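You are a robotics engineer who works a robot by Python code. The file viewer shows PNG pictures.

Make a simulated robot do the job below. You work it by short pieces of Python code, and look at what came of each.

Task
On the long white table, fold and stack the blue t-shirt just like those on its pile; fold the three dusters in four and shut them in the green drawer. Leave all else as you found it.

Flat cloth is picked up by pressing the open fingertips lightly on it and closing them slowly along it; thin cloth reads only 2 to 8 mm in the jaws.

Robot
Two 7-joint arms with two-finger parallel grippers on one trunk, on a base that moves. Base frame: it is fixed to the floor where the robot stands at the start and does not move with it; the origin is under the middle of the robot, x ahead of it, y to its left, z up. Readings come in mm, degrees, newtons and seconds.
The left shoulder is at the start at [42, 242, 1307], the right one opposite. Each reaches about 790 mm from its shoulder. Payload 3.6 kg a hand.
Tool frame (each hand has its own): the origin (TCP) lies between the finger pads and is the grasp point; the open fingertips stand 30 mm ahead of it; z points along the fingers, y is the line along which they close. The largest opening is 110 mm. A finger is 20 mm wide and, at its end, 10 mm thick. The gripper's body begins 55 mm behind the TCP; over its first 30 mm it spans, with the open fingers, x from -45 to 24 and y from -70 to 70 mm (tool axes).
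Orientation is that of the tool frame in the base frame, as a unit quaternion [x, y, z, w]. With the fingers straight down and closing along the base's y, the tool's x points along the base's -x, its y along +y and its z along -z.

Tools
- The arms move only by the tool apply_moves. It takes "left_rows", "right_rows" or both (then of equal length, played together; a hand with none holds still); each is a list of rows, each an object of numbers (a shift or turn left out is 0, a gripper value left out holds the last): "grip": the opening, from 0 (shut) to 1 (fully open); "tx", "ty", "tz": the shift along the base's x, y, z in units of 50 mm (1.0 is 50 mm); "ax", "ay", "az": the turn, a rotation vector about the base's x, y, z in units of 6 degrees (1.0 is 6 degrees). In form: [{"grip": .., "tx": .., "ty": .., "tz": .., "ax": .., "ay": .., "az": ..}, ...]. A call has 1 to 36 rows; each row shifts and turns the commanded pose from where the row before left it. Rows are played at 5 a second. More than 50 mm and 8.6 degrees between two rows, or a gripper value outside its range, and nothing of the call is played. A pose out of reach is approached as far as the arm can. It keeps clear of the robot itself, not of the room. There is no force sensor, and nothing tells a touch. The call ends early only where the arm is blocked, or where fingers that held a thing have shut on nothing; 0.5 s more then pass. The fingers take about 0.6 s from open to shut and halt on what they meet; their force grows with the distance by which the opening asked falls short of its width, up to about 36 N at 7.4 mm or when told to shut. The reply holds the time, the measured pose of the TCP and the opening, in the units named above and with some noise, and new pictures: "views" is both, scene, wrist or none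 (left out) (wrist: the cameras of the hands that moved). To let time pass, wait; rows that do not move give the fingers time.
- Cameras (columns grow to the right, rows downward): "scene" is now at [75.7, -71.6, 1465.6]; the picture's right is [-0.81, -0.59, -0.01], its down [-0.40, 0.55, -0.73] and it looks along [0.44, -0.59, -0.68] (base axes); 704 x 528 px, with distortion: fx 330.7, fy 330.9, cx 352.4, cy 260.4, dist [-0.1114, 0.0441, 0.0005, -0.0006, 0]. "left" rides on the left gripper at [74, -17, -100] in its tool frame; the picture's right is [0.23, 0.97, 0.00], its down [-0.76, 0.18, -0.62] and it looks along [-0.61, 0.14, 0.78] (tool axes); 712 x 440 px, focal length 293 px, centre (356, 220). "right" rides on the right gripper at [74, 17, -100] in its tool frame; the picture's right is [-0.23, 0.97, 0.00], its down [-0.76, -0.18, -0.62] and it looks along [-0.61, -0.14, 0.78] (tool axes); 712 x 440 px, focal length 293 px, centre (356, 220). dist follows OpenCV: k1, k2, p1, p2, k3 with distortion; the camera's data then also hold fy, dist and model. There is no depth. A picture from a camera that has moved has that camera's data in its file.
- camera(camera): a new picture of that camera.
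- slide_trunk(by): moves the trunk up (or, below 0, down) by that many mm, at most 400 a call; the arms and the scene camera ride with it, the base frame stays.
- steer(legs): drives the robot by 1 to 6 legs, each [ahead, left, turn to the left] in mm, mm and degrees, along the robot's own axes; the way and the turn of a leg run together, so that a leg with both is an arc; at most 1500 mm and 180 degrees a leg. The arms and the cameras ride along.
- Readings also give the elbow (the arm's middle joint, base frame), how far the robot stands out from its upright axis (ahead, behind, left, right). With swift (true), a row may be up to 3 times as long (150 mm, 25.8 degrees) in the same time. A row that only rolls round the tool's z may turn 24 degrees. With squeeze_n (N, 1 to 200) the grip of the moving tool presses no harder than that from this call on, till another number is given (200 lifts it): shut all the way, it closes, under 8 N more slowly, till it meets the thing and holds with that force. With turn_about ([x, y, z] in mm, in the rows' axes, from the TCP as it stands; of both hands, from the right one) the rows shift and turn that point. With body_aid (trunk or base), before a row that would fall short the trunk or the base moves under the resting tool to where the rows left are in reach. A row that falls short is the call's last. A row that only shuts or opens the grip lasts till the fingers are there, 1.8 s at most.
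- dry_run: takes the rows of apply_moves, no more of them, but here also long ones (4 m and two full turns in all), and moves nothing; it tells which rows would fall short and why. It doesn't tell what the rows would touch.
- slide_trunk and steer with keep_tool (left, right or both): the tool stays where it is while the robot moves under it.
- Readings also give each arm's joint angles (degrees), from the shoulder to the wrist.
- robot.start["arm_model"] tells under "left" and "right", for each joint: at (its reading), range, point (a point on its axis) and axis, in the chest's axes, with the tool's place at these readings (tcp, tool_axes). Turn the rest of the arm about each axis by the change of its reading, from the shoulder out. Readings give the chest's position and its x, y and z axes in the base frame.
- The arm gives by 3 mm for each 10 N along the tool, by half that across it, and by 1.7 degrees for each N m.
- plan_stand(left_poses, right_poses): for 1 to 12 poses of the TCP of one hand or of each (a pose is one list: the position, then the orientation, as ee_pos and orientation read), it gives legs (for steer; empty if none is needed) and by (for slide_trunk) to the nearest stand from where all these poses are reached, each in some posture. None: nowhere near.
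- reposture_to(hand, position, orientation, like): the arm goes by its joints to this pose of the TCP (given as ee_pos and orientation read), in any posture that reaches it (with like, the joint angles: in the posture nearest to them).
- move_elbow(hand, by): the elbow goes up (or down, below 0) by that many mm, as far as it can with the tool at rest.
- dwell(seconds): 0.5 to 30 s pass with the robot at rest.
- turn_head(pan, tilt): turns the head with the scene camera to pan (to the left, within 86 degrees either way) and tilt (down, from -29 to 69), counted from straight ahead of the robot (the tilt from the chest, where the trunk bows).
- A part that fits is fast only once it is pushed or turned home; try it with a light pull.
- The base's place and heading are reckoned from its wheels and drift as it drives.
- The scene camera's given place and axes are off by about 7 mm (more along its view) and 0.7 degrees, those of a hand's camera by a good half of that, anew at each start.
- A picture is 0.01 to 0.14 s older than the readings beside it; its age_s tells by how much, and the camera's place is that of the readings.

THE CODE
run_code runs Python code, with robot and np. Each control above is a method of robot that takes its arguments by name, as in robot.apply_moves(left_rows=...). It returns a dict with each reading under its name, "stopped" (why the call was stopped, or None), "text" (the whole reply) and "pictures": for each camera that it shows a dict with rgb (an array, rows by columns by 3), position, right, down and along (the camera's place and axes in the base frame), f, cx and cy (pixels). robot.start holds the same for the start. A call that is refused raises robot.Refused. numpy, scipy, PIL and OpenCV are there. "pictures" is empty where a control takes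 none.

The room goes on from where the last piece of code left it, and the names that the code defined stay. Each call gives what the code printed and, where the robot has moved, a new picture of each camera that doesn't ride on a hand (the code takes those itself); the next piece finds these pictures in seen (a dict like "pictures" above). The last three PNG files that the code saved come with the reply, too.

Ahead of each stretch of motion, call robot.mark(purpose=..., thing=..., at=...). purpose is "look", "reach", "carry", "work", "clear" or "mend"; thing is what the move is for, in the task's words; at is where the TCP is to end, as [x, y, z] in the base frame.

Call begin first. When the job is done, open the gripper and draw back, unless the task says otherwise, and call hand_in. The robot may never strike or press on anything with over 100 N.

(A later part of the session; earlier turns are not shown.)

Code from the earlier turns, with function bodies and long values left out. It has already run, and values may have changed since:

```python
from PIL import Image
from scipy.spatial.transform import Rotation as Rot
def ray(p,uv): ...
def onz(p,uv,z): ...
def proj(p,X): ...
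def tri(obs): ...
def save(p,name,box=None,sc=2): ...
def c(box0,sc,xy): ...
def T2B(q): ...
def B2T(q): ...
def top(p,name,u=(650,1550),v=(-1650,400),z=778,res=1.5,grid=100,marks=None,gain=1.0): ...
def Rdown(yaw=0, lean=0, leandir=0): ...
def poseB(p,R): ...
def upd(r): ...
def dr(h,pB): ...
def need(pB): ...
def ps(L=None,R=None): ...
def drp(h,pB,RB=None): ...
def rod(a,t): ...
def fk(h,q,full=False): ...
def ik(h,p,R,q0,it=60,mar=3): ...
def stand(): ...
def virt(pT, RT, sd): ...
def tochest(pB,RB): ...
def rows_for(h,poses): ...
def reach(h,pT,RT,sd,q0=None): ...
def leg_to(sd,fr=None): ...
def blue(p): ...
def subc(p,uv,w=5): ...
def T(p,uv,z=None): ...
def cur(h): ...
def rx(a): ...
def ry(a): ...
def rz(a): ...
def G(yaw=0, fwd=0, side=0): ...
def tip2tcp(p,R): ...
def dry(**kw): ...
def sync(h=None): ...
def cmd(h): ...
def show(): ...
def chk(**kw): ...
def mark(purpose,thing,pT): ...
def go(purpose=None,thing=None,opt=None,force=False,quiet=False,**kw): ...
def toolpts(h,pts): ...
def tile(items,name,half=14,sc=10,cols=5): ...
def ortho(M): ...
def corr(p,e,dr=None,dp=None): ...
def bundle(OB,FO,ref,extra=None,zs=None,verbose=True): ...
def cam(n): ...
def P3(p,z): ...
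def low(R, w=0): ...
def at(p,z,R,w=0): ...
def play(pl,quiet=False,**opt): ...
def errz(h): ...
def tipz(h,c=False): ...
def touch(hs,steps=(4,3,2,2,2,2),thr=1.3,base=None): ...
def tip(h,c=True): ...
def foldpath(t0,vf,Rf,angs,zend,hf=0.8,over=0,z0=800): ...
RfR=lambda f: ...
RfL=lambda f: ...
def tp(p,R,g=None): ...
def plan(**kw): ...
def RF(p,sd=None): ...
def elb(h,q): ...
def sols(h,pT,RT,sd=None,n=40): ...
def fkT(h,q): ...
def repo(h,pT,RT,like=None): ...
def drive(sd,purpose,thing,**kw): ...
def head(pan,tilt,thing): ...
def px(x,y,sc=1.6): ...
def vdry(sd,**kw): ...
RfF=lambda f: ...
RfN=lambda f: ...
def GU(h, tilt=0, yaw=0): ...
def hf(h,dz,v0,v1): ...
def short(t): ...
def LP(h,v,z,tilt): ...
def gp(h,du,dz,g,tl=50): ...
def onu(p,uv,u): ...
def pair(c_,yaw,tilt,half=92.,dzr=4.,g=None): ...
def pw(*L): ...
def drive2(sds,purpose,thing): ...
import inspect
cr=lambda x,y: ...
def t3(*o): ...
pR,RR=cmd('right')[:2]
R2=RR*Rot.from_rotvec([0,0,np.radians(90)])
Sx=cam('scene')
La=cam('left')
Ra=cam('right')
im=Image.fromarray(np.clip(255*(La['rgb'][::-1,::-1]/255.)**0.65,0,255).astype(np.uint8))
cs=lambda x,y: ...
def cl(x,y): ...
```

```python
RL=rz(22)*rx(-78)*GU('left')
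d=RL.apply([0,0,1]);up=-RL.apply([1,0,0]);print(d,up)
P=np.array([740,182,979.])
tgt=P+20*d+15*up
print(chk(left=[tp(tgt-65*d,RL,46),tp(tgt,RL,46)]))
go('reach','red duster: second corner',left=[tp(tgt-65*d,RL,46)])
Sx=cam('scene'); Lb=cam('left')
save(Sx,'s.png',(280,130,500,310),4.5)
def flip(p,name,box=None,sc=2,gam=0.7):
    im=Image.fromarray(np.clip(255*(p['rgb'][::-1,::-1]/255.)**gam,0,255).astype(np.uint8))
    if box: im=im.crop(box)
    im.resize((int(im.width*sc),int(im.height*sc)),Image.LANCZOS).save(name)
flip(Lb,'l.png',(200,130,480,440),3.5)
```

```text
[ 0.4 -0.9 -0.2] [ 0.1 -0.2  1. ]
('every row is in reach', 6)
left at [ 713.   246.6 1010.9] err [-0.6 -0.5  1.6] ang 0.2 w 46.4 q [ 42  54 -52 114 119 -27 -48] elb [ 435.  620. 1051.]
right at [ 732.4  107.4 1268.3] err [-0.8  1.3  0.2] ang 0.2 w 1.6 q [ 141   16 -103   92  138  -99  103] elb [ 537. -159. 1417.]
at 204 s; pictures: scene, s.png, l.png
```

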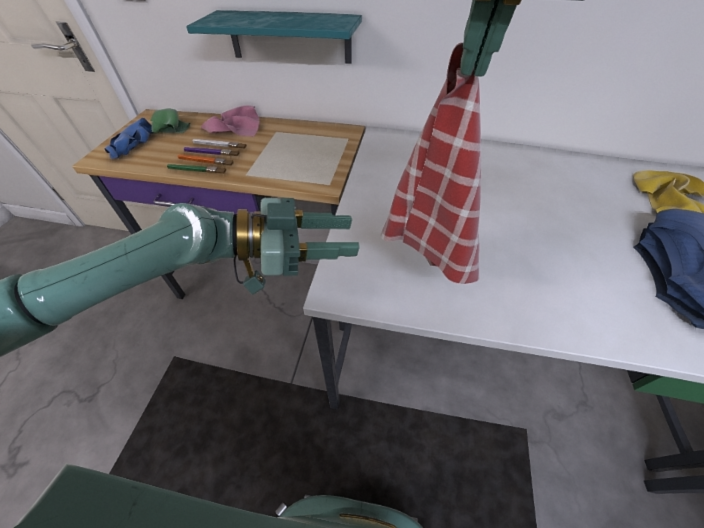

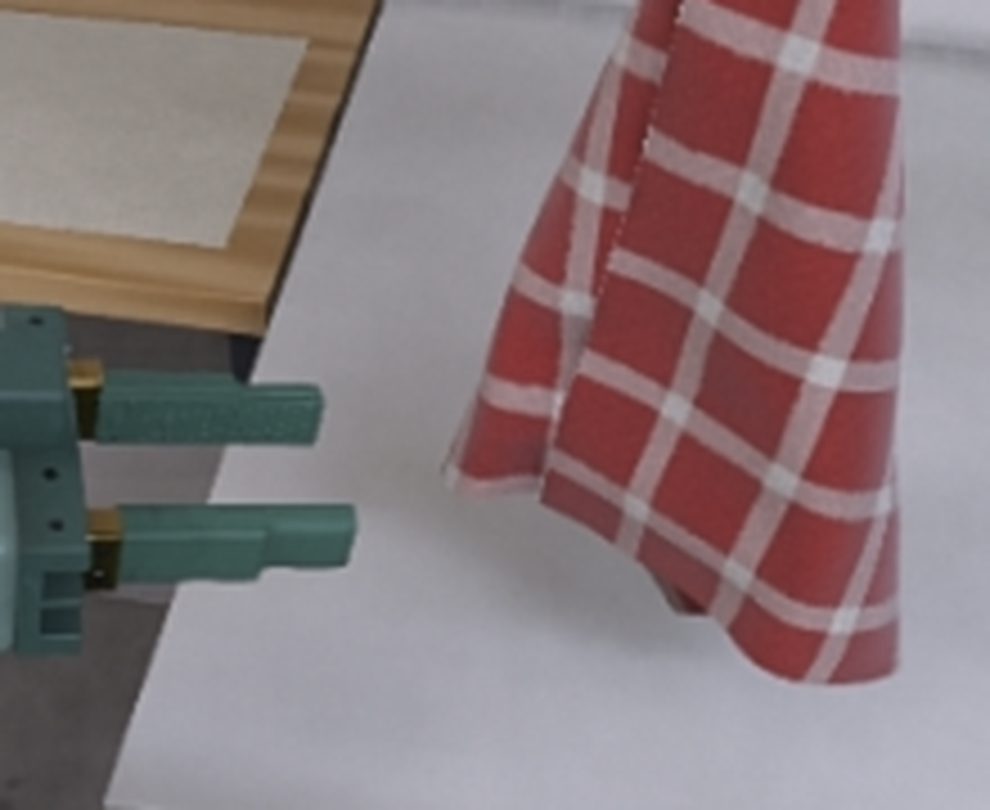

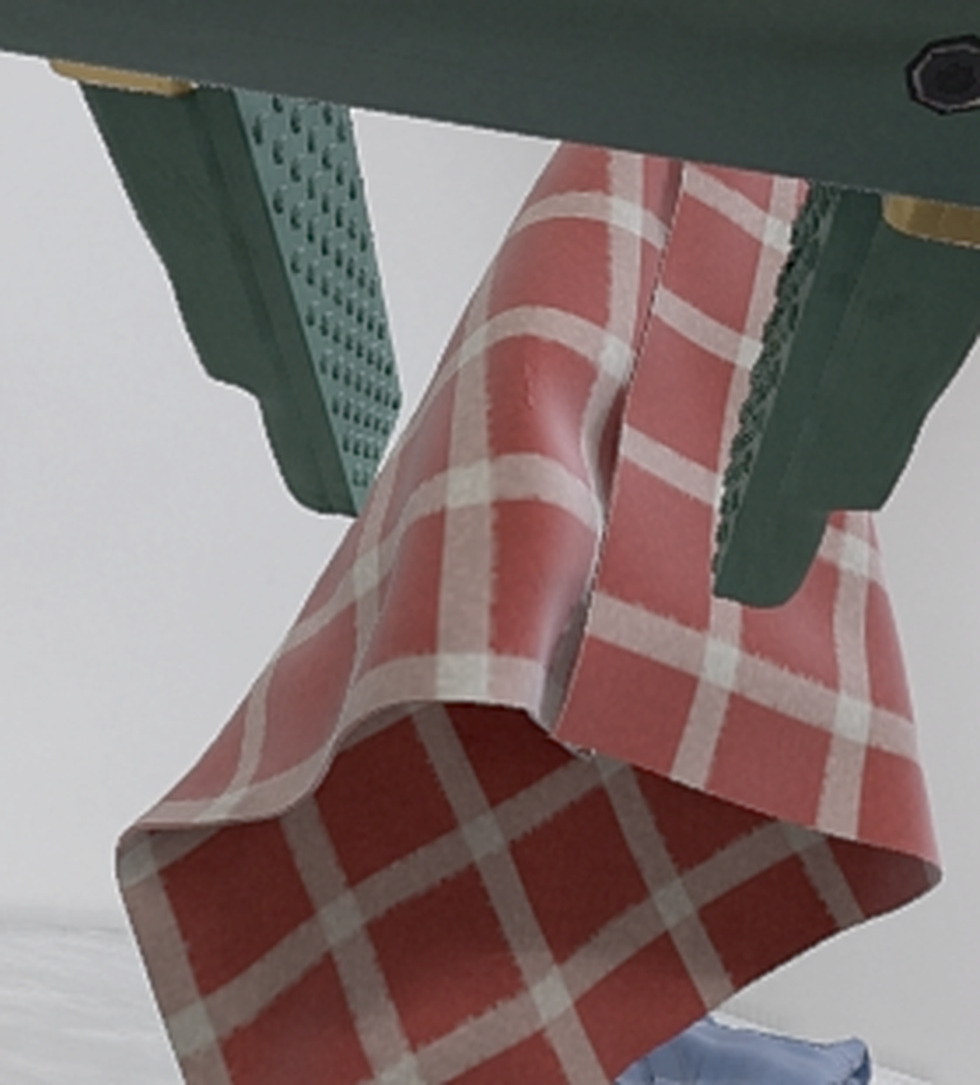

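```python
def fl(box0,sc,xy):
    a=c(box0,sc,xy);return (711-a[0],439-a[1])
a=lambda x,y:fl((235,230),6,(x,y)); b=lambda x,y:fl((200,130),3.5,(x,y)); cs=lambda x,y:c((280,130),4.5,(x,y))
for nm,o in dict(Phem=[(La,a(668,438)),(Lb,b(465,678))],P5=[(La,a(636,208)),(Lb,b(472,483))],D=[(La,a(668,482)),(Lb,b(556,736)),(Sx,cs(541,498))],Dx=[(La,a(783,402)),(Lb,b(720,662)),(Sx,cs(634,508))],s2=[(La,a(462,492)),(Lb,b(337,735))]).items():
    X,e=t3(*o);print(nm,X,e,'tool rel tip',np.round(RL.inv().apply(X-tip('left'))))
```

```text
Phem [736. 210. 977.] [2.1, 2.1] tool rel tip [23.  7. 19.]
P5 [ 750.  199. 1011.] [0.8, 0.8] tool rel tip [-14.  16.  27.]
D [746. 151. 979.] [6.6, 1.1, 5.8] tool rel tip [ 9. -6. 75.]
Dx [ 728.  121. 1001.] [4.7, 1.4, 4.3] tool rel tip [-17. -34.  91.]
s2 [767. 191. 966.] [3.2, 3.2] tool rel tip [27. 28. 49.]
at 204 s; pictures: none, as the robot has not moved
```

```python
for nm,o in dict(Phem=[(Lb,b(465,678)),(Sx,cs(450,474))],D=[(Lb,b(556,736)),(Sx,cs(541,498))],Dx=[(Lb,b(720,662)),(Sx,cs(634,508))],Dx2=[(Lb,b(854,722)),(Sx,cs(735,575))],x4=[(Lb,b(612,357)),(Sx,cs(577,302))],near=[(Lb,b(718,598)),(Sx,cs(356,560))]).items():
    X,e=t3(*o);print(nm,X,e,'tool rel tip',np.round(RL.inv().apply(X-tip('left'))))
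# where the scene camera sees the fingertips
for y in(-23,23,-33,33):
  for x in(-10,10):
    X=tip('left')+RL.apply([x,y,0]);print(x,y,np.round((proj(Sx,T2B(X))[0]+0.5-[280,130])*4.5))
```

```text
Phem [753. 183. 984.] [1.8, 1.8] tool rel tip [ 9. 12. 48.]
D [750. 151. 981.] [2.3, 2.3] tool rel tip [ 6. -2. 76.]
Dx [ 729.  121. 1004.] [2.0, 2.0] tool rel tip [-20. -33.  91.]
Dx2 [ 707.   88. 1002.] [2.9, 2.9] tool rel tip [-23. -66. 113.]
x4 [ 756.  149. 1063.] [2.0, 2.0] tool rel tip [-75.   2.  63.]
near [701. 208. 995.] [0.8, 0.8] tool rel tip [  7. -26.   4.]
-10 -23 [353. 513.]
10 -23 [340. 555.]
-10 23 [326. 413.]
10 23 [314. 456.]
-10 -33 [360. 536.]
10 -33 [346. 579.]
-10 33 [321. 393.]
10 33 [309. 436.]
at 204 s; pictures: none, as the robot has not moved
```

```python
tg=tip('left')+RL.apply([-5,10,66])
go('reach','red duster: second corner',left=[tp(tg-20*d,RL,52),tp(tg,RL,52)],step=25)
go(left=[tp(tg,RL,0)],nmin=4)
Sx=cam('scene'); Lb=cam('left')
save(Sx,'s.png',(280,130,500,310),4.5);flip(Lb,'l.png',(200,130,480,440),3.5)
```

```text
left at [ 747.8  189.1 1001.8] err [ 0.2 -1.   1.4] ang 0.3 w 50.2 q [ 49  42 -59 106 108 -26 -40] elb [ 482.  575. 1035.]
right at [ 732.4  107.4 1268.2] err [-0.8  1.3  0.1] ang 0.1 w 1.6 q [ 141   16 -103   92  138  -99  103] elb [ 537. -159. 1417.]
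left at [ 747.8  188.8 1001.9] err [ 0.3 -1.3  1.5] ang 0.3 w 2.5 q [ 49  42 -59 106 108 -26 -40] elb [ 482.  575. 1036.]
right at [ 732.5  107.2 1268.2] err [-0.6  1.1  0.1] ang 0.3 w 1.6 q [ 141   16 -103   92  138  -99  103] elb [ 537. -159. 1417.]
at 208 s; pictures: scene, s.png, l.png
```

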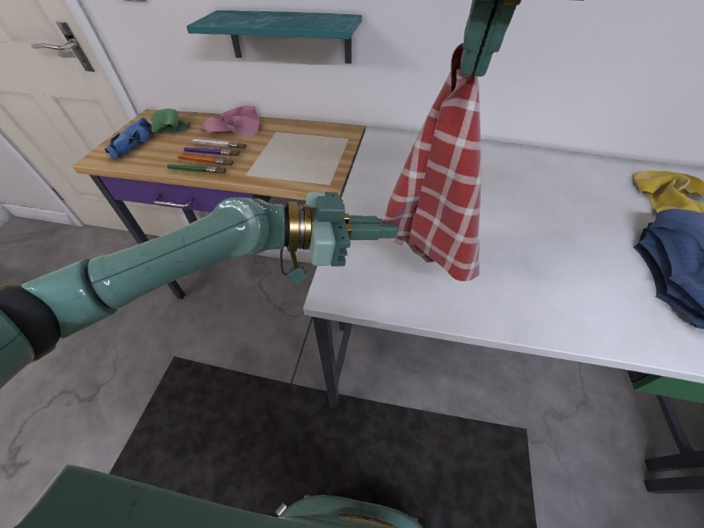

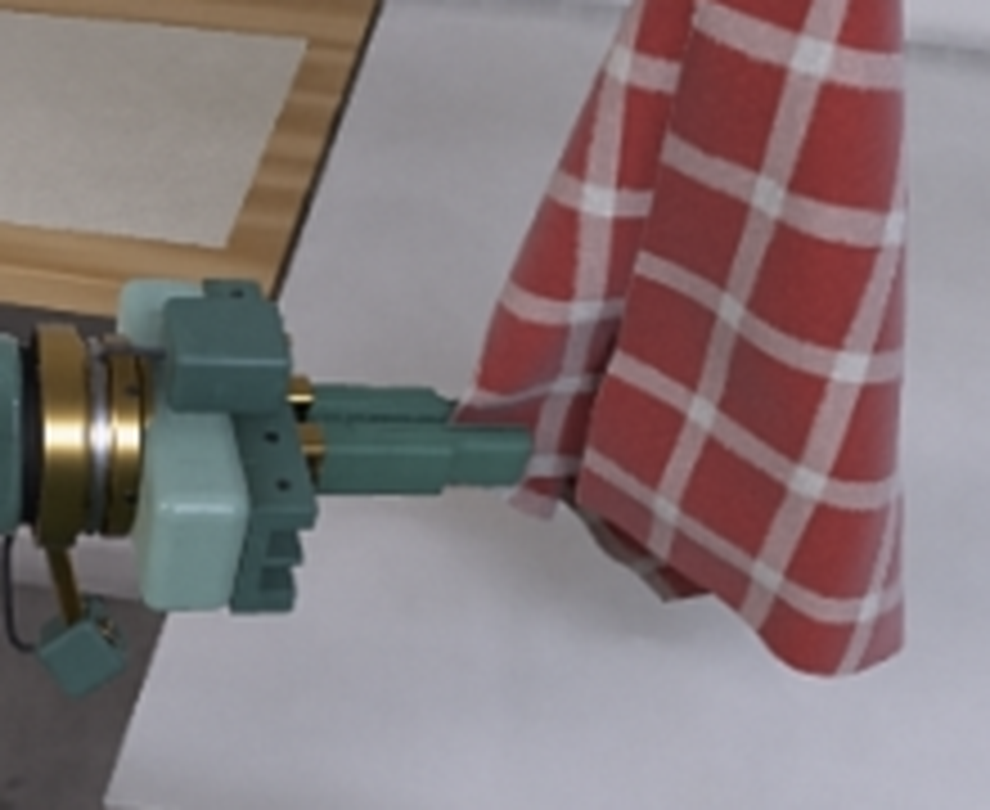

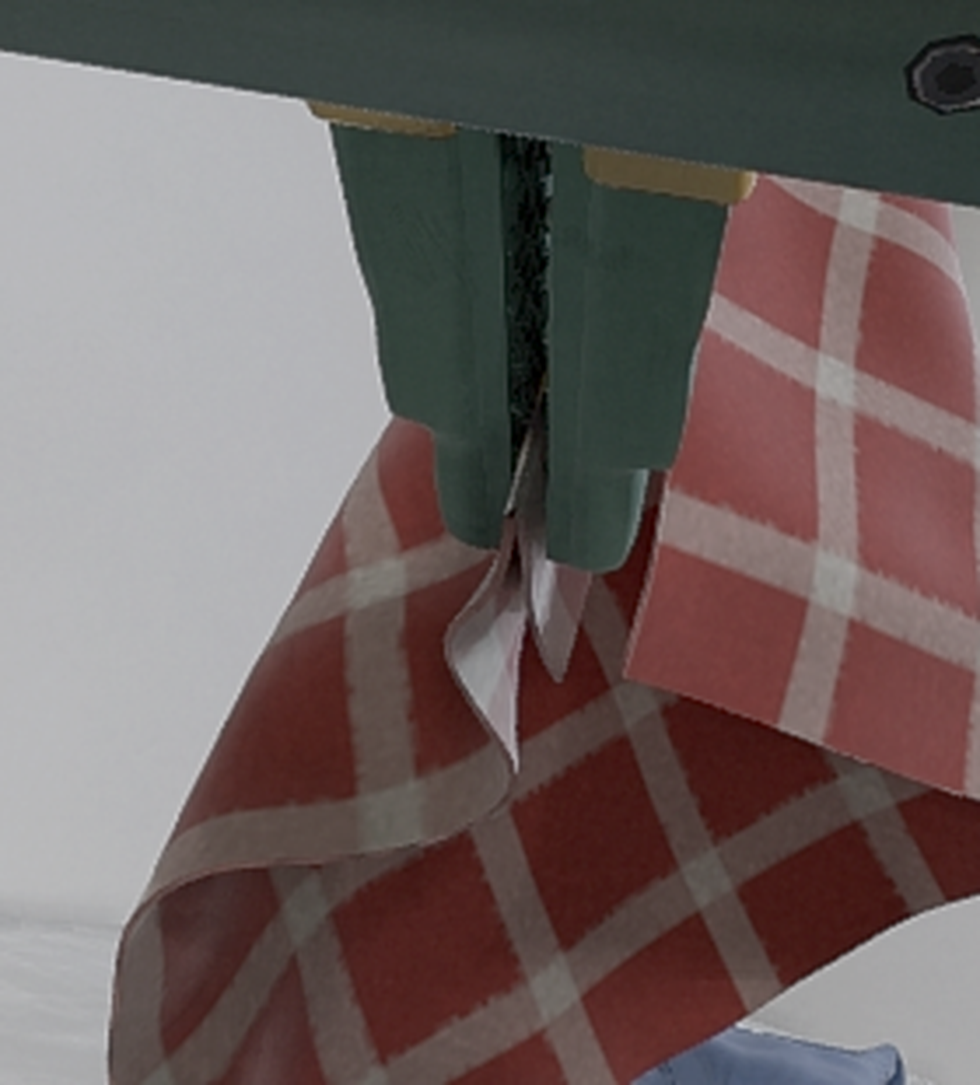

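```python
from scipy.spatial.transform import Slerp
def slerp(Ra,Rb,f): return Slerp([0,1],Rot.concatenate([Ra,Rb]))(f)
def level(c1,half1,RL1,RR1,fs=(0.25,0.5,0.75,1.0),lift=0,dir1=(0,1,0)):
    tl,tr=tip('left'),tip('right');RL0,RR0=cmd('left')[1],cmd('right')[1]
    c0=(tl+tr)/2;h0=np.linalg.norm(tl-tr)/2;e0=(tl-tr)/2/h0;e1=np.array(dir1,float);e1/=np.linalg.norm(e1)
    ax=np.cross(e0,e1);an=np.arctan2(np.linalg.norm(ax),e0@e1);ax/=np.linalg.norm(ax)
    L=[];R=[]
    for f in fs:
        e=Rot.from_rotvec(ax*an*f).apply(e0);cc=c0+(np.array(c1)-c0)*f+[0,0,lift*np.sin(np.pi*f)];h=h0+(half1-h0)*f
        L.append(tp(cc+h*e,slerp(RL0,RL1,f)));R.append(tp(cc-h*e,slerp(RR0,RR1,f)))
    return dict(left=L,right=R)
W=level((670,150,1150),127,GU('left',18),GU('right',18),lift=12)
print(chk(**W))
go('carry','red duster: open it out between the hands',**W)
Sx=cam('scene');save(Sx,'s.png',None,1.7)
```

```text
('every row is in reach', 13)
left at [ 660.9  276.3 1179.9] err [ 0.2 -0.7  1.4] ang 0.2 w 2.5 q [ 122   39  -88  121  135 -113   29] elb [ 542.  557. 1320.]
right at [ 661.5   21.5 1177.8] err [ 0.8 -1.5 -0.7] ang 0.2 w 1.6 q [ 121   36  -87  120  135 -115   33] elb [ 556. -262. 1318.]
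at 213 s; pictures: scene, s.png
```

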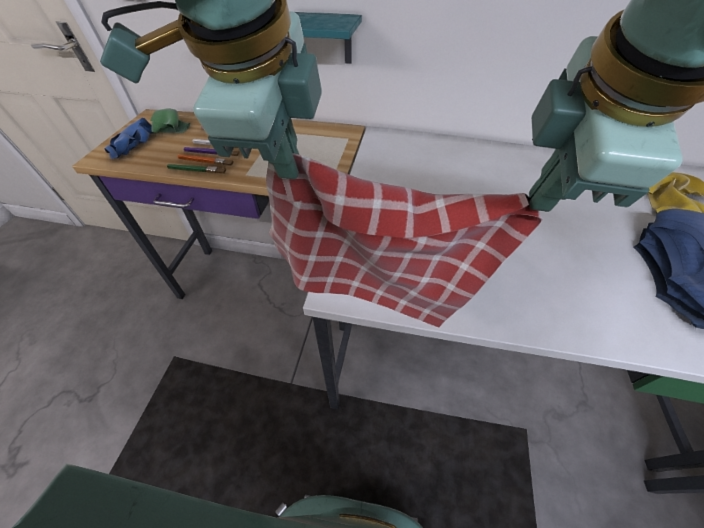

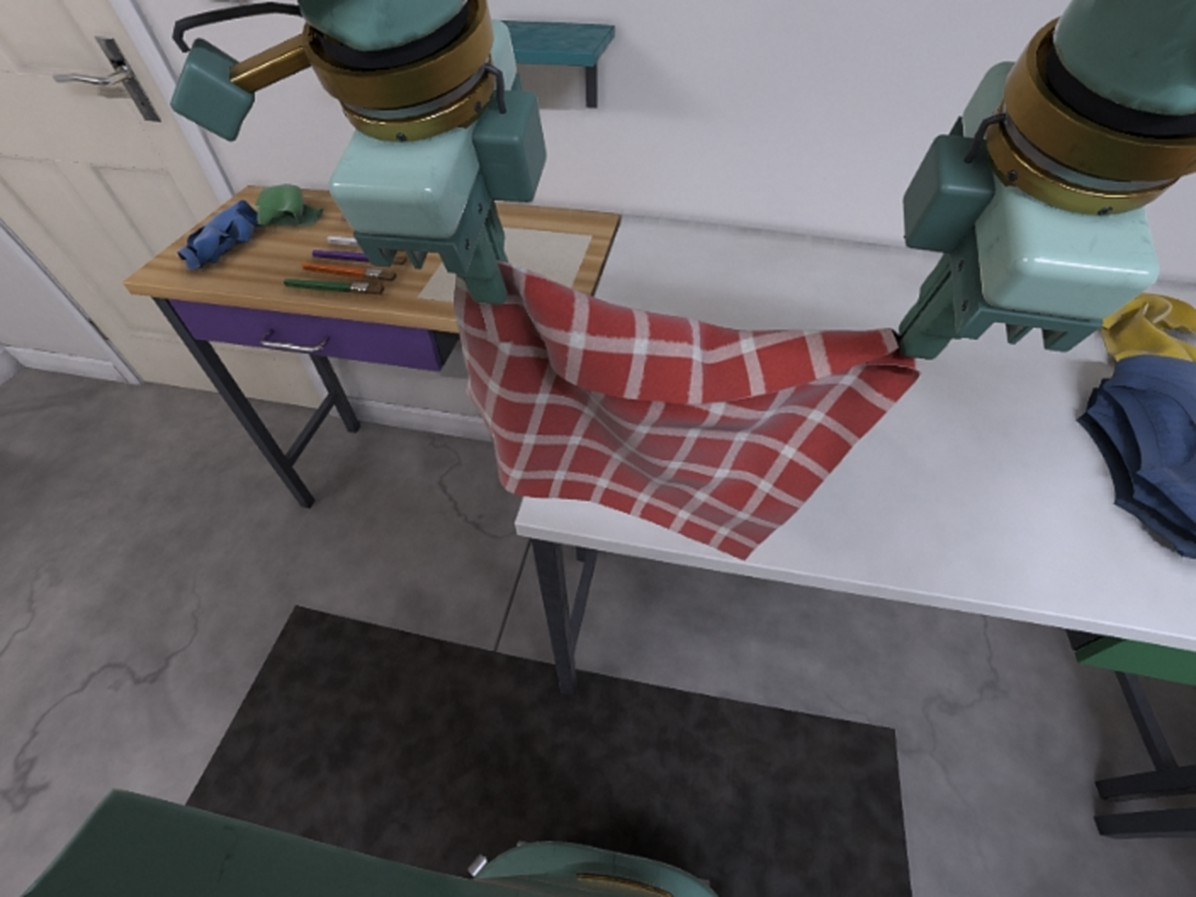

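```python
W=pw(pair((668,140,1060),0,18,130),pair((705,135,950),0,18,131),pair((790,135,860),0,18,131),pair((880,135,822),0,18,131))
print(chk(**W))
go('work','red duster: spread it on the table',**W,step=35)
Sx=cam('scene');save(Sx,'s.png',(220,130,580,420),3.2);top(Sx,'t.png',u=(600,1100),v=(-150,400),z=800,res=0.6,grid=50);
```

```text
('every row is in reach', 12)
left at [869.9 265.1 851.1] err [-0.8 -0.9  0.6] ang 0.3 w 2.5 q [ 78  16 -90  61  83 -76 -19] elb [ 596.  444. 1105.]
right at [870.6   2.3 853.5] err [-0.2 -1.7 -1. ] ang 0.1 w 1.6 q [ 76  19 -86  63  81 -78 -19] elb [ 593. -176. 1099.]
at 217 s; pictures: scene, s.png, t.png
```

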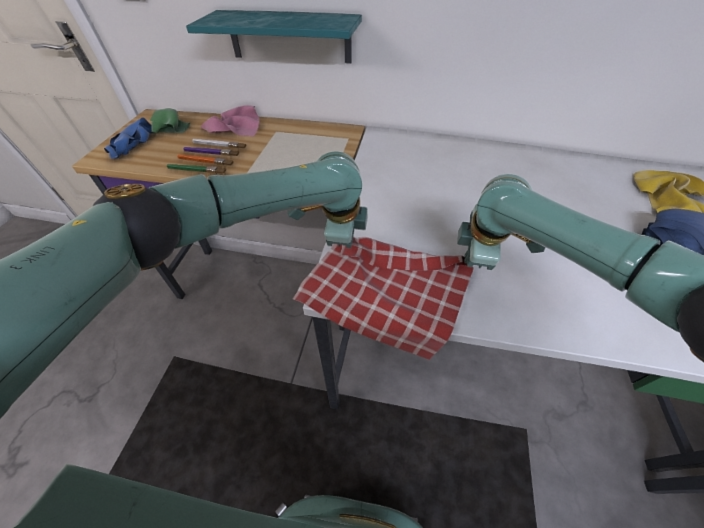

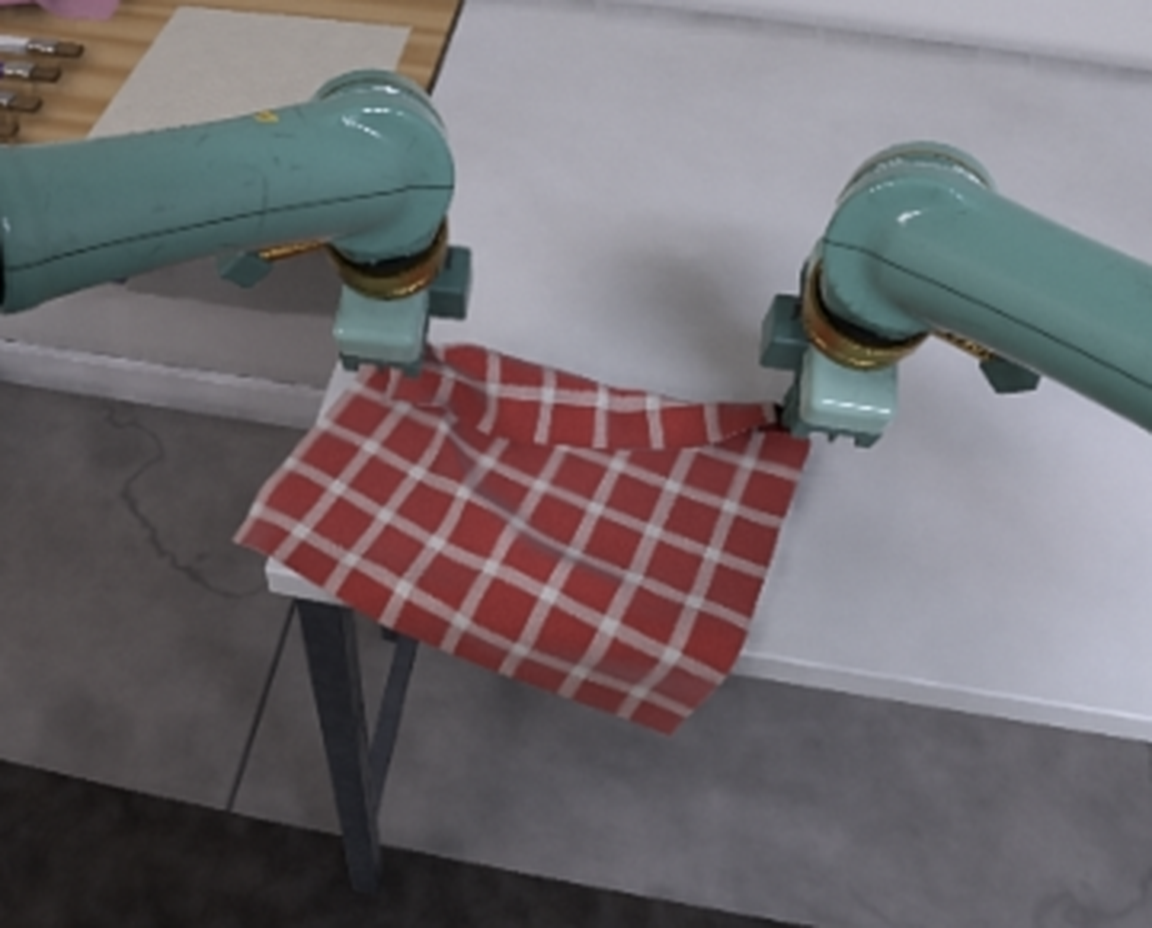

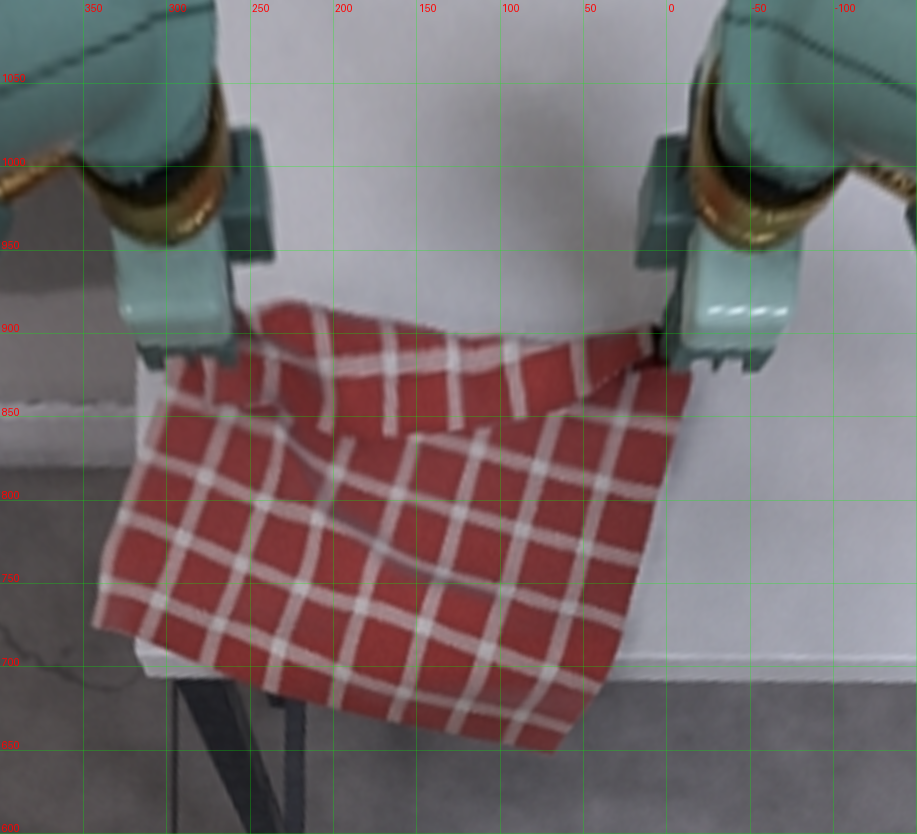

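```python
W=dict(left=[tp((878,282,810),GU('left',18,6))],right=[tp((926,25,814),GU('right',20,6))])
print(chk(**W))
go('work','red duster: spread it on the table',**W,step=14)
Sx=cam('scene');save(Sx,'s.png',(220,130,580,420),3.2);top(Sx,'t.png',u=(600,1100),v=(-150,400),z=800,res=0.6,grid=50);
La=cam('left');save(La,'l.png',None,1.6)
```

```text
('every row is in reach', 2)
left at [869.1 280.4 839.9] err [ 0.3 -0.7  1.4] ang 0.2 w 2.7 q [ 76  17 -90  60  81 -76 -13] elb [ 593.  448. 1100.]
right at [914.8  22.7 841.8] err [-1.  -1.3 -0.4] ang 0.4 w 1.6 q [ 75   7 -82  39  81 -69 -40] elb [ 602. -111. 1096.]
at 218 s; pictures: scene, s.png, t.png, l.png
```

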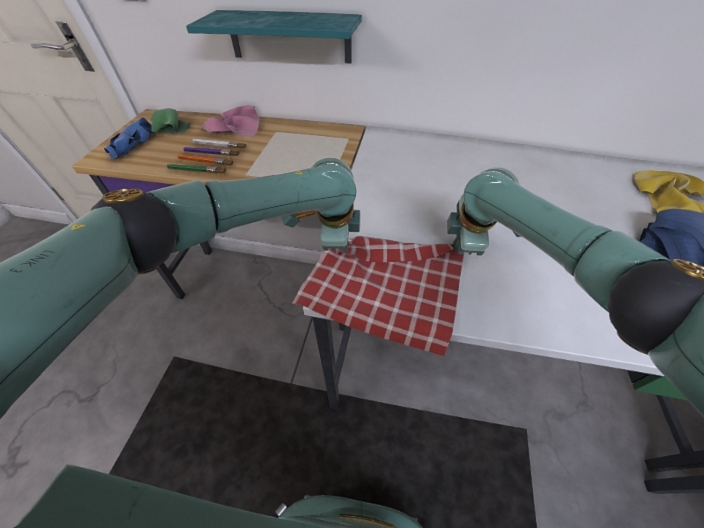

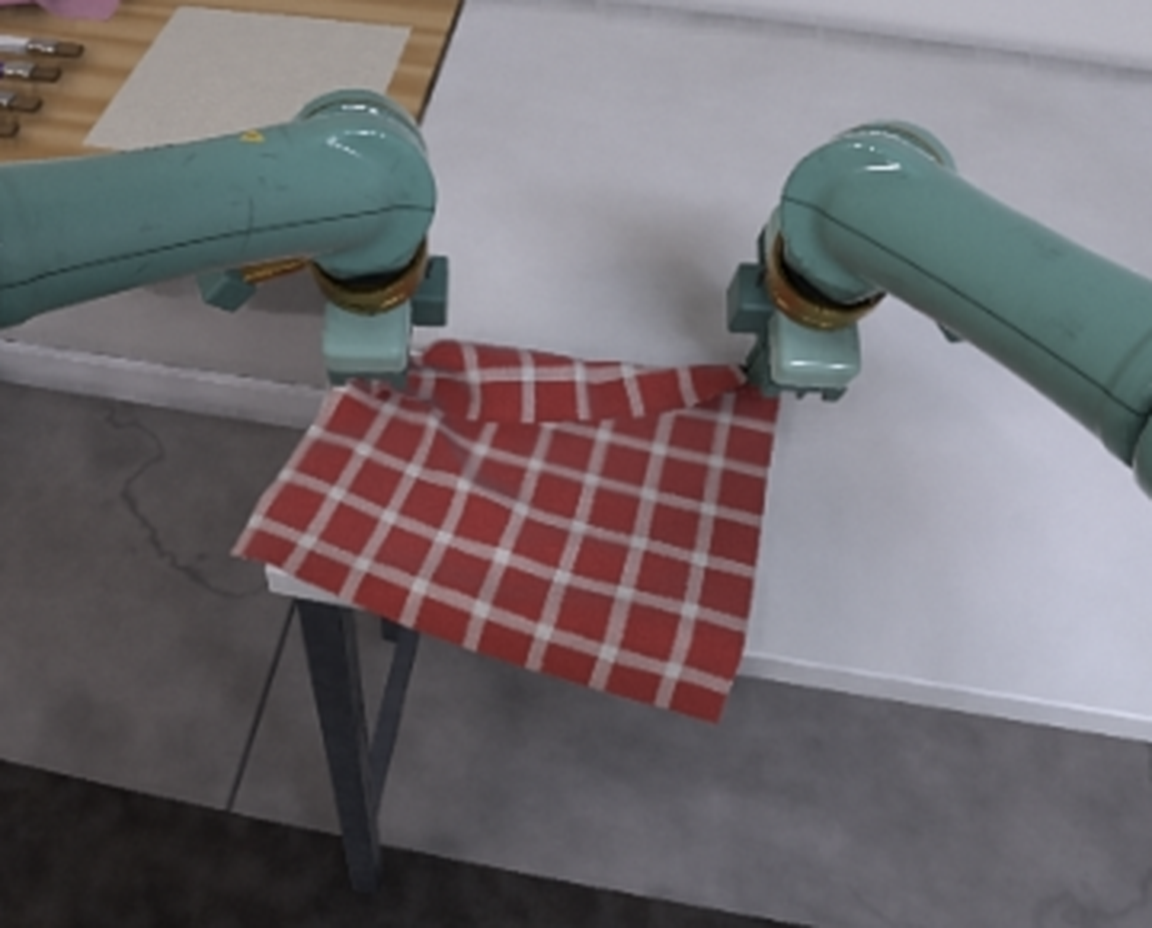

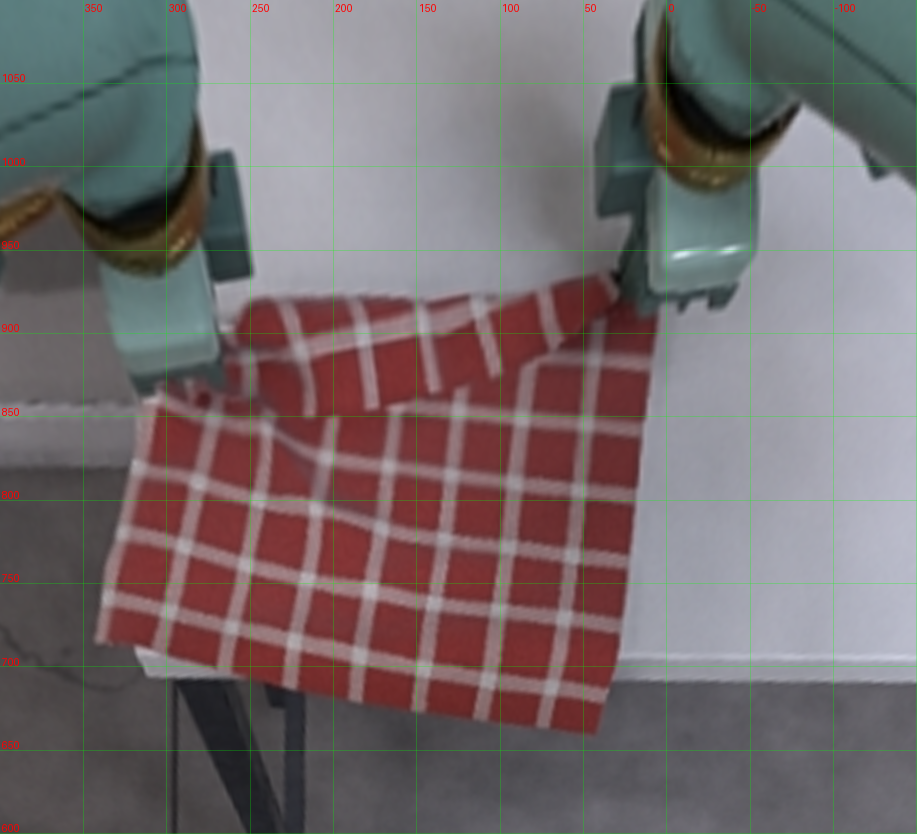

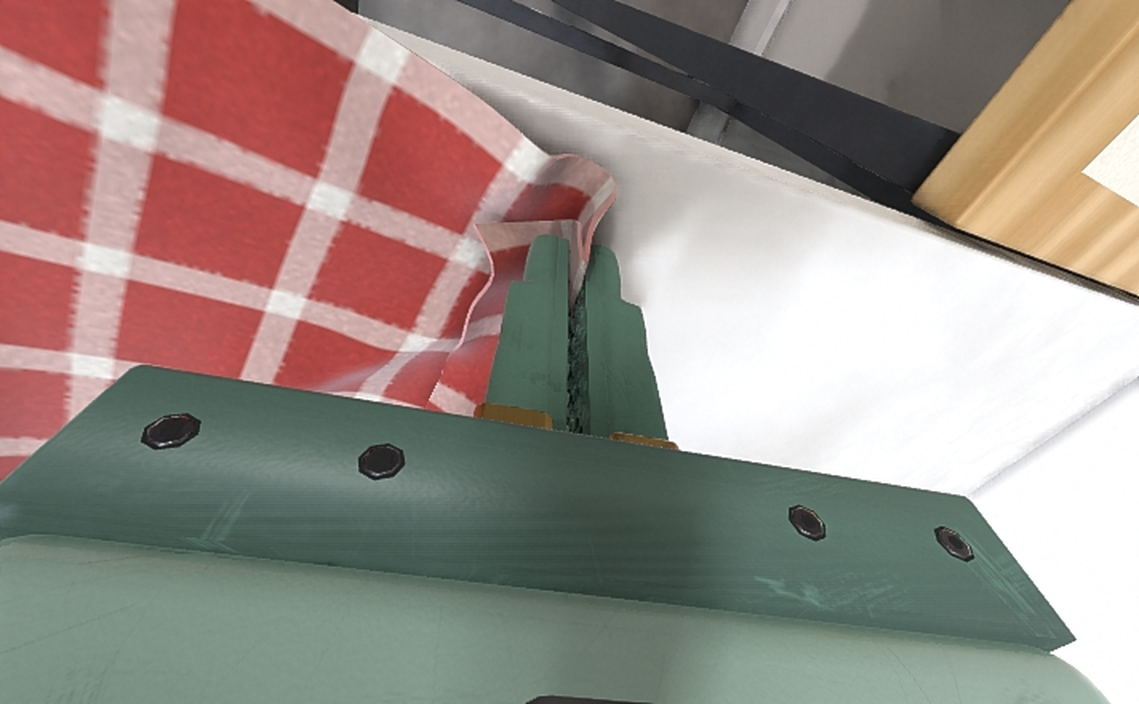

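```python
tl,tr=tip('left'),tip('right');Rl,Rr=cmd('left')[1],cmd('right')[1]
go('clear','red duster',left=[tp(tl+[4,0,3],Rl,26),tp(tl+[6,0,16],Rl,40),tp(tl+[0,0,50],Rl,44)],right=[tp(tr+[4,0,3],Rr,26),tp(tr+[6,0,16],Rr,40),tp(tr+[0,0,50],Rr,44)],step=16,quiet=True)
RLg=GU('left',50,-28);RRg=GU('right',50,0)
gl=np.array([738,331,798.]);gr=np.array([697,57,798.])
dl=RLg.apply([0,0,1]);dr=RRg.apply([0,0,1])
W=dict(left=[tp((780,320,900),GU('left',36,-12),60),tp(gl-70*dl,RLg,70)],right=[tp((770,45,900),GU('right',36,3),70),tp(gr-70*dr,RRg,90)])
print(chk(**W),chk(left=W['left']+[tp(gl,RLg)],right=W['right']+[tp(gr,RRg)]))
go('reach','red duster: its two near corners',**W)
Sx=cam('scene');La=cam('left');Ra=cam('right');top(Sx,'t.png',u=(600,1100),v=(-150,400),z=800,res=0.6,grid=50);save(La,'l.png',None,1.6);save(Ra,'r.png',None,1.6)
```

```text
('every row is in reach', 9) ('every row is in reach', 11)
left at [669.5 366.3 863.4] err [-0.9 -0.7  1.1] ang 0.4 w 68.7 q [ 56  68 -93 125   8 -41  -6] elb [ 412.  660. 1113.]
right at [620.3  56.2 862.7] err [-0.1 -0.8  0.4] ang 0.3 w 90.6 q [  57   29 -103  127   35 -122   53] elb [ 523. -227. 1018.]
at 222 s; pictures: scene, t.png, l.png, r.png
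```

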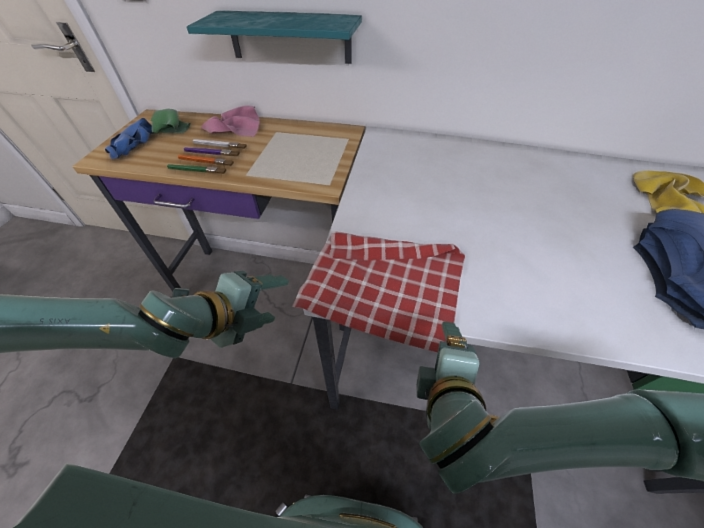

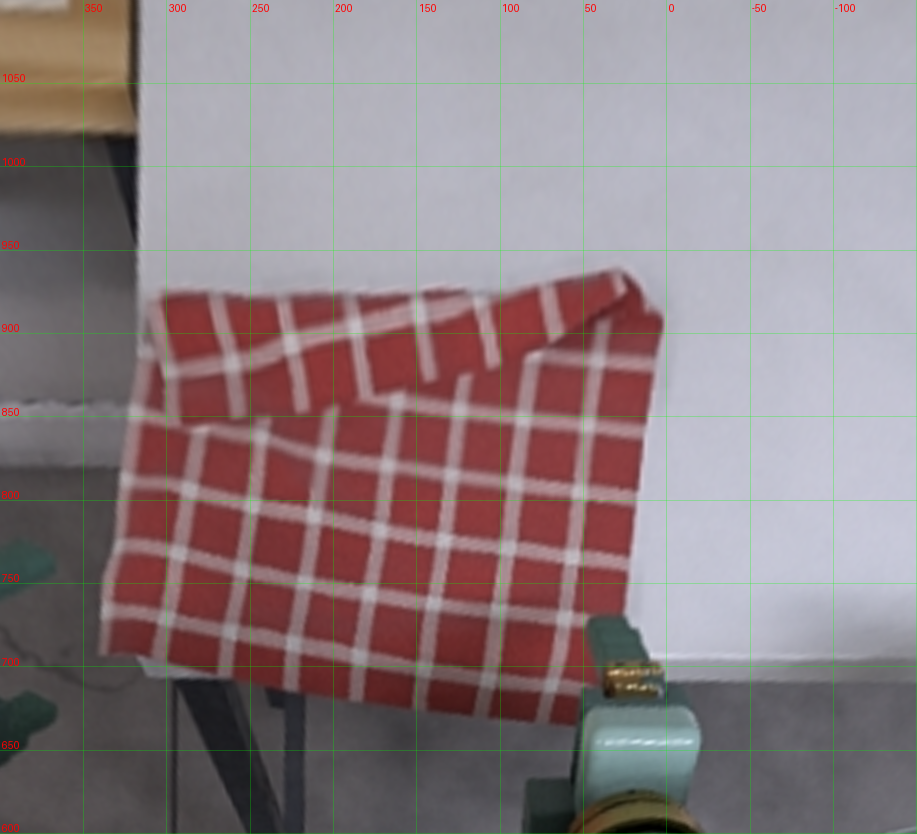

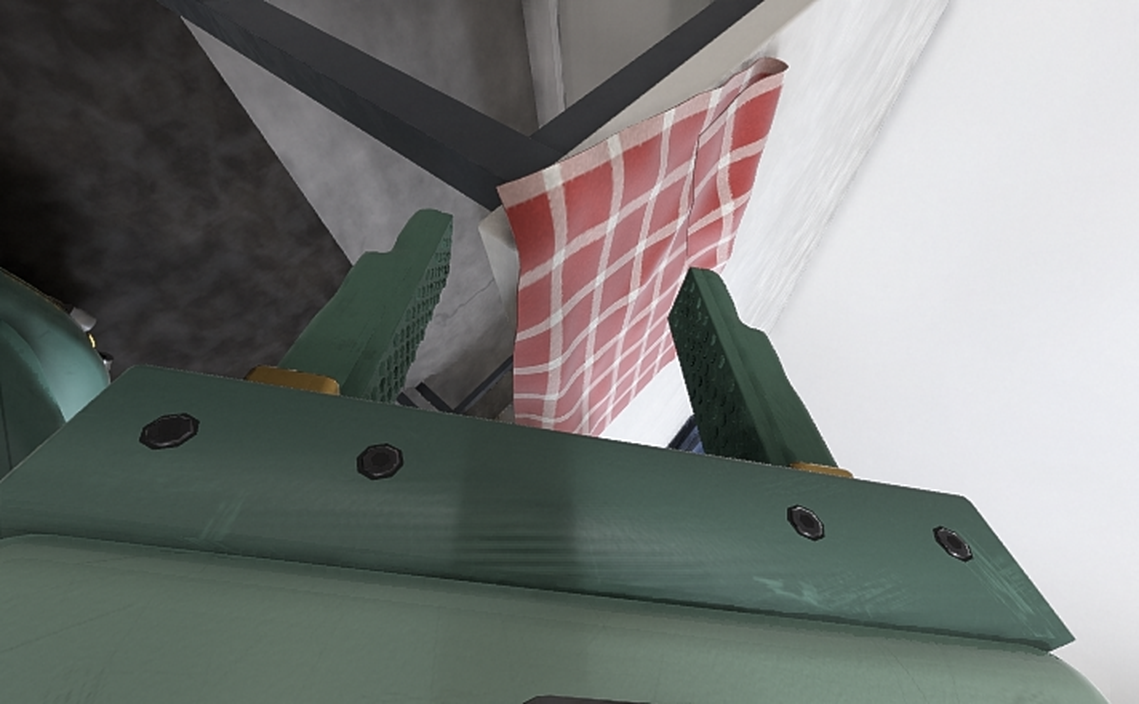

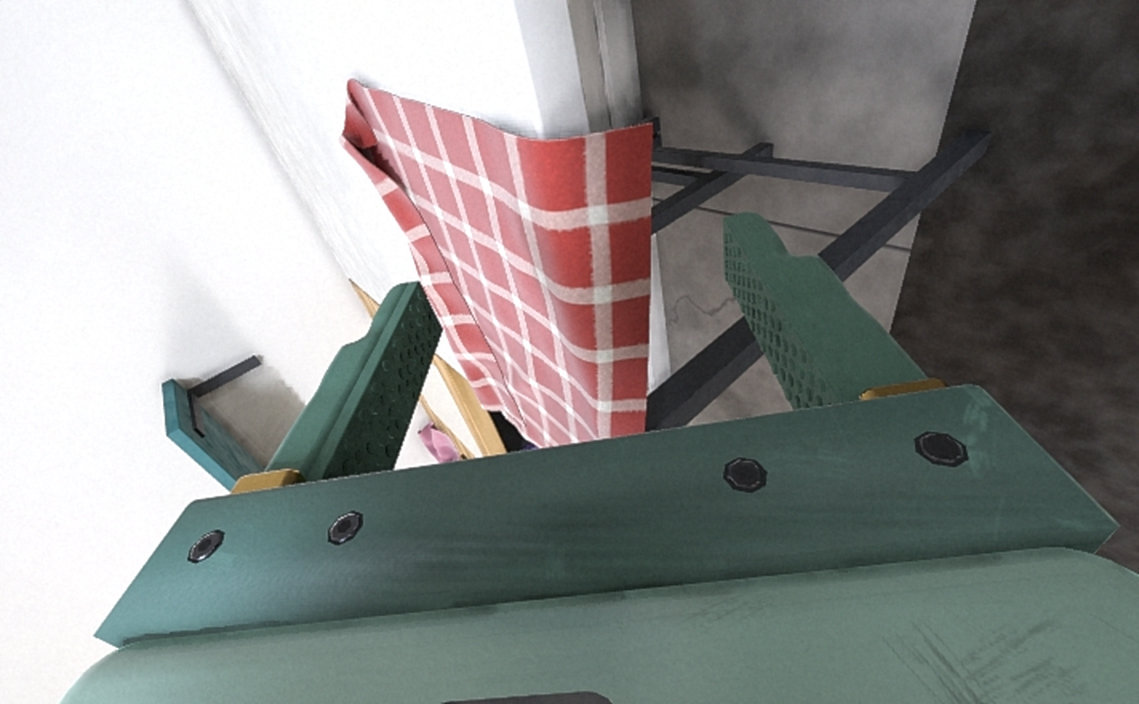

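```python
save(Sx,'s.png',(280,270,480,380),6)
k=lambda x,y:c((0,0),1.6,(x,y))
print('D',t3((Ra,k(653,123)),(Sx,c((220,130),3.2,(718,722)))))
print('edge R',[T(Ra,k(*p),802).round() for p in[(515,0),(528,60),(543,130)]])
print('table corner bottom L',T(La,k(479,228),774).round(),'end L',[T(La,k(*p),799).round() for p in[(815,0),(770,38)]], T(La,k(514,243),799).round())
print('cloth L side',[T(La,k(*p),799).round() for p in[(497,186),(548,168),(613,137),(668,112)]])
```

```text
D (array([676.,  36., 766.]), [0.8, 0.8])
edge R [array([697., -14., 802.]), array([698.,   4., 802.]), array([699.,  28., 802.])]
table corner bottom L [705. 318. 774.] end L [array([963., 312., 799.]), array([909., 314., 799.])] [704. 326. 799.]
cloth L side [array([703., 355., 799.]), array([728., 346., 799.]), array([768., 336., 799.]), array([810., 324., 799.])]
at 222 s; pictures: s.png
```

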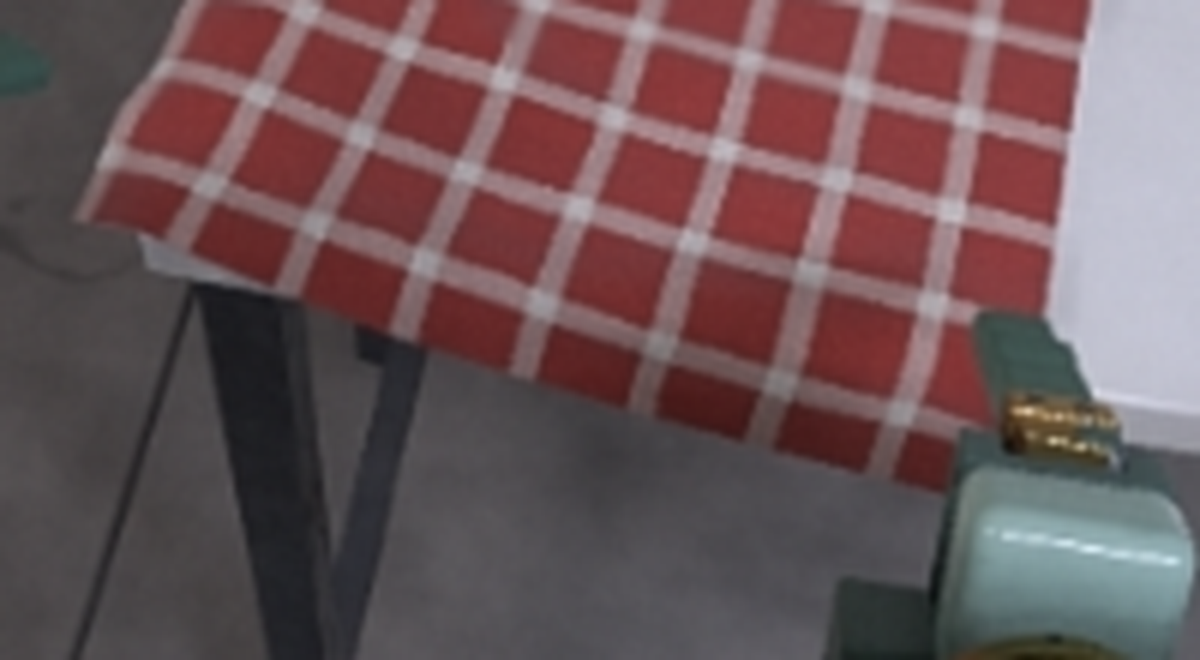

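```python
cs=lambda x,y:c((280,270),6,(x,y))
print('C',t3((La,k(497,186)),(Sx,cs(76,218))))
print('C1',t3((La,k(551,176)),(Sx,cs(112,155))))
print('C11',t3((La,k(560,250)),(Sx,cs(208,186))))
print('tbl corner bottom',t3((La,k(479,228)),(Sx,cs(145,270))))
print('D11',t3((Ra,k(598,215)),(Sx,cs(900,412))),'D21',t3((Ra,k(528,208)),(Sx,cs(932,302))),'D1hem',t3((Ra,k(651,210)),(Sx,cs(880,477))))
```

```text
C (array([713., 344., 788.]), [1.9, 1.9])
C1 (array([735., 337., 795.]), [2.0, 2.0])
C11 (array([728., 301., 800.]), [0.8, 0.8])
tbl corner bottom (array([705., 319., 775.]), [1.4, 1.4])
D11 (array([695.,  69., 788.]), [1.0, 1.0]) D21 (array([727.,  63., 804.]), [1.3, 1.3]) D1hem (array([680.,  71., 771.]), [1.5, 1.5])
at 222 s; pictures: none, as the robot has not moved
```

```python
def scoop(R,Ls,ws,h):
    # Ls: places of the lower pad's tip, ws: openings
    y=R.apply([0,1,0]);y=y if y[2]>0 else -y
    return [tp(np.array(L,float)+y*w/2,R,w) for L,w in zip(Ls,ws)]
RRg=GU('right',56,6);RLg=GU('left',50,-28)
yr=RRg.apply([0,1,0]);print(yr,RRg.apply([0,0,1]))
Wr=scoop(RRg,[(660,47,769),(690,51,749),(683,51,766),(676,51,787),(678,51,803),(678,51,805)],[100,100,76,48,20,0],'right')
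Wl=scoop(RLg,[(706,351,790),(731,338,766),(734,336,778),(737,334,790),(740,333,800),(741,332,804)],[76,76,60,40,18,0],'left')
for w in Wr: print(np.round(w[0]+30*w[1].apply([0,0,1])))
print(chk(left=Wl,right=Wr))
go('reach','red duster: its two near corners',left=Wl[:2],right=Wr[:2],step=25,quiet=True)
La=cam('left');Ra=cam('right');save(La,'l.png',(180,0,540,290),2.6);save(Ra,'r.png',(180,0,540,290),2.6);show()
```

```text
[-0.6 -0.1 -0.8] [ 0.8  0.1 -0.6]
[688.  50. 810.]
[718.  54. 790.]
[704.  53. 798.]
[689.  52. 807.]
[684.  52. 811.]
[678.  51. 805.]
('every row is in reach', 5)
left at [732.3 335.9 815.3] err [-0.  -1.4  0.9] ang 0.2 w 76.6 q [ 58  54 -94 107   9 -37  -6] elb [ 464.  616. 1075.]
right at [693.4  50.  807.1] err [ 0.3 -1.3 -0.1] ang 0.2 w 99.6 q [  66   27 -116  108   17  -93   50] elb [ 550. -220. 1049.]
at 223 s; pictures: scene, l.png, r.png
```

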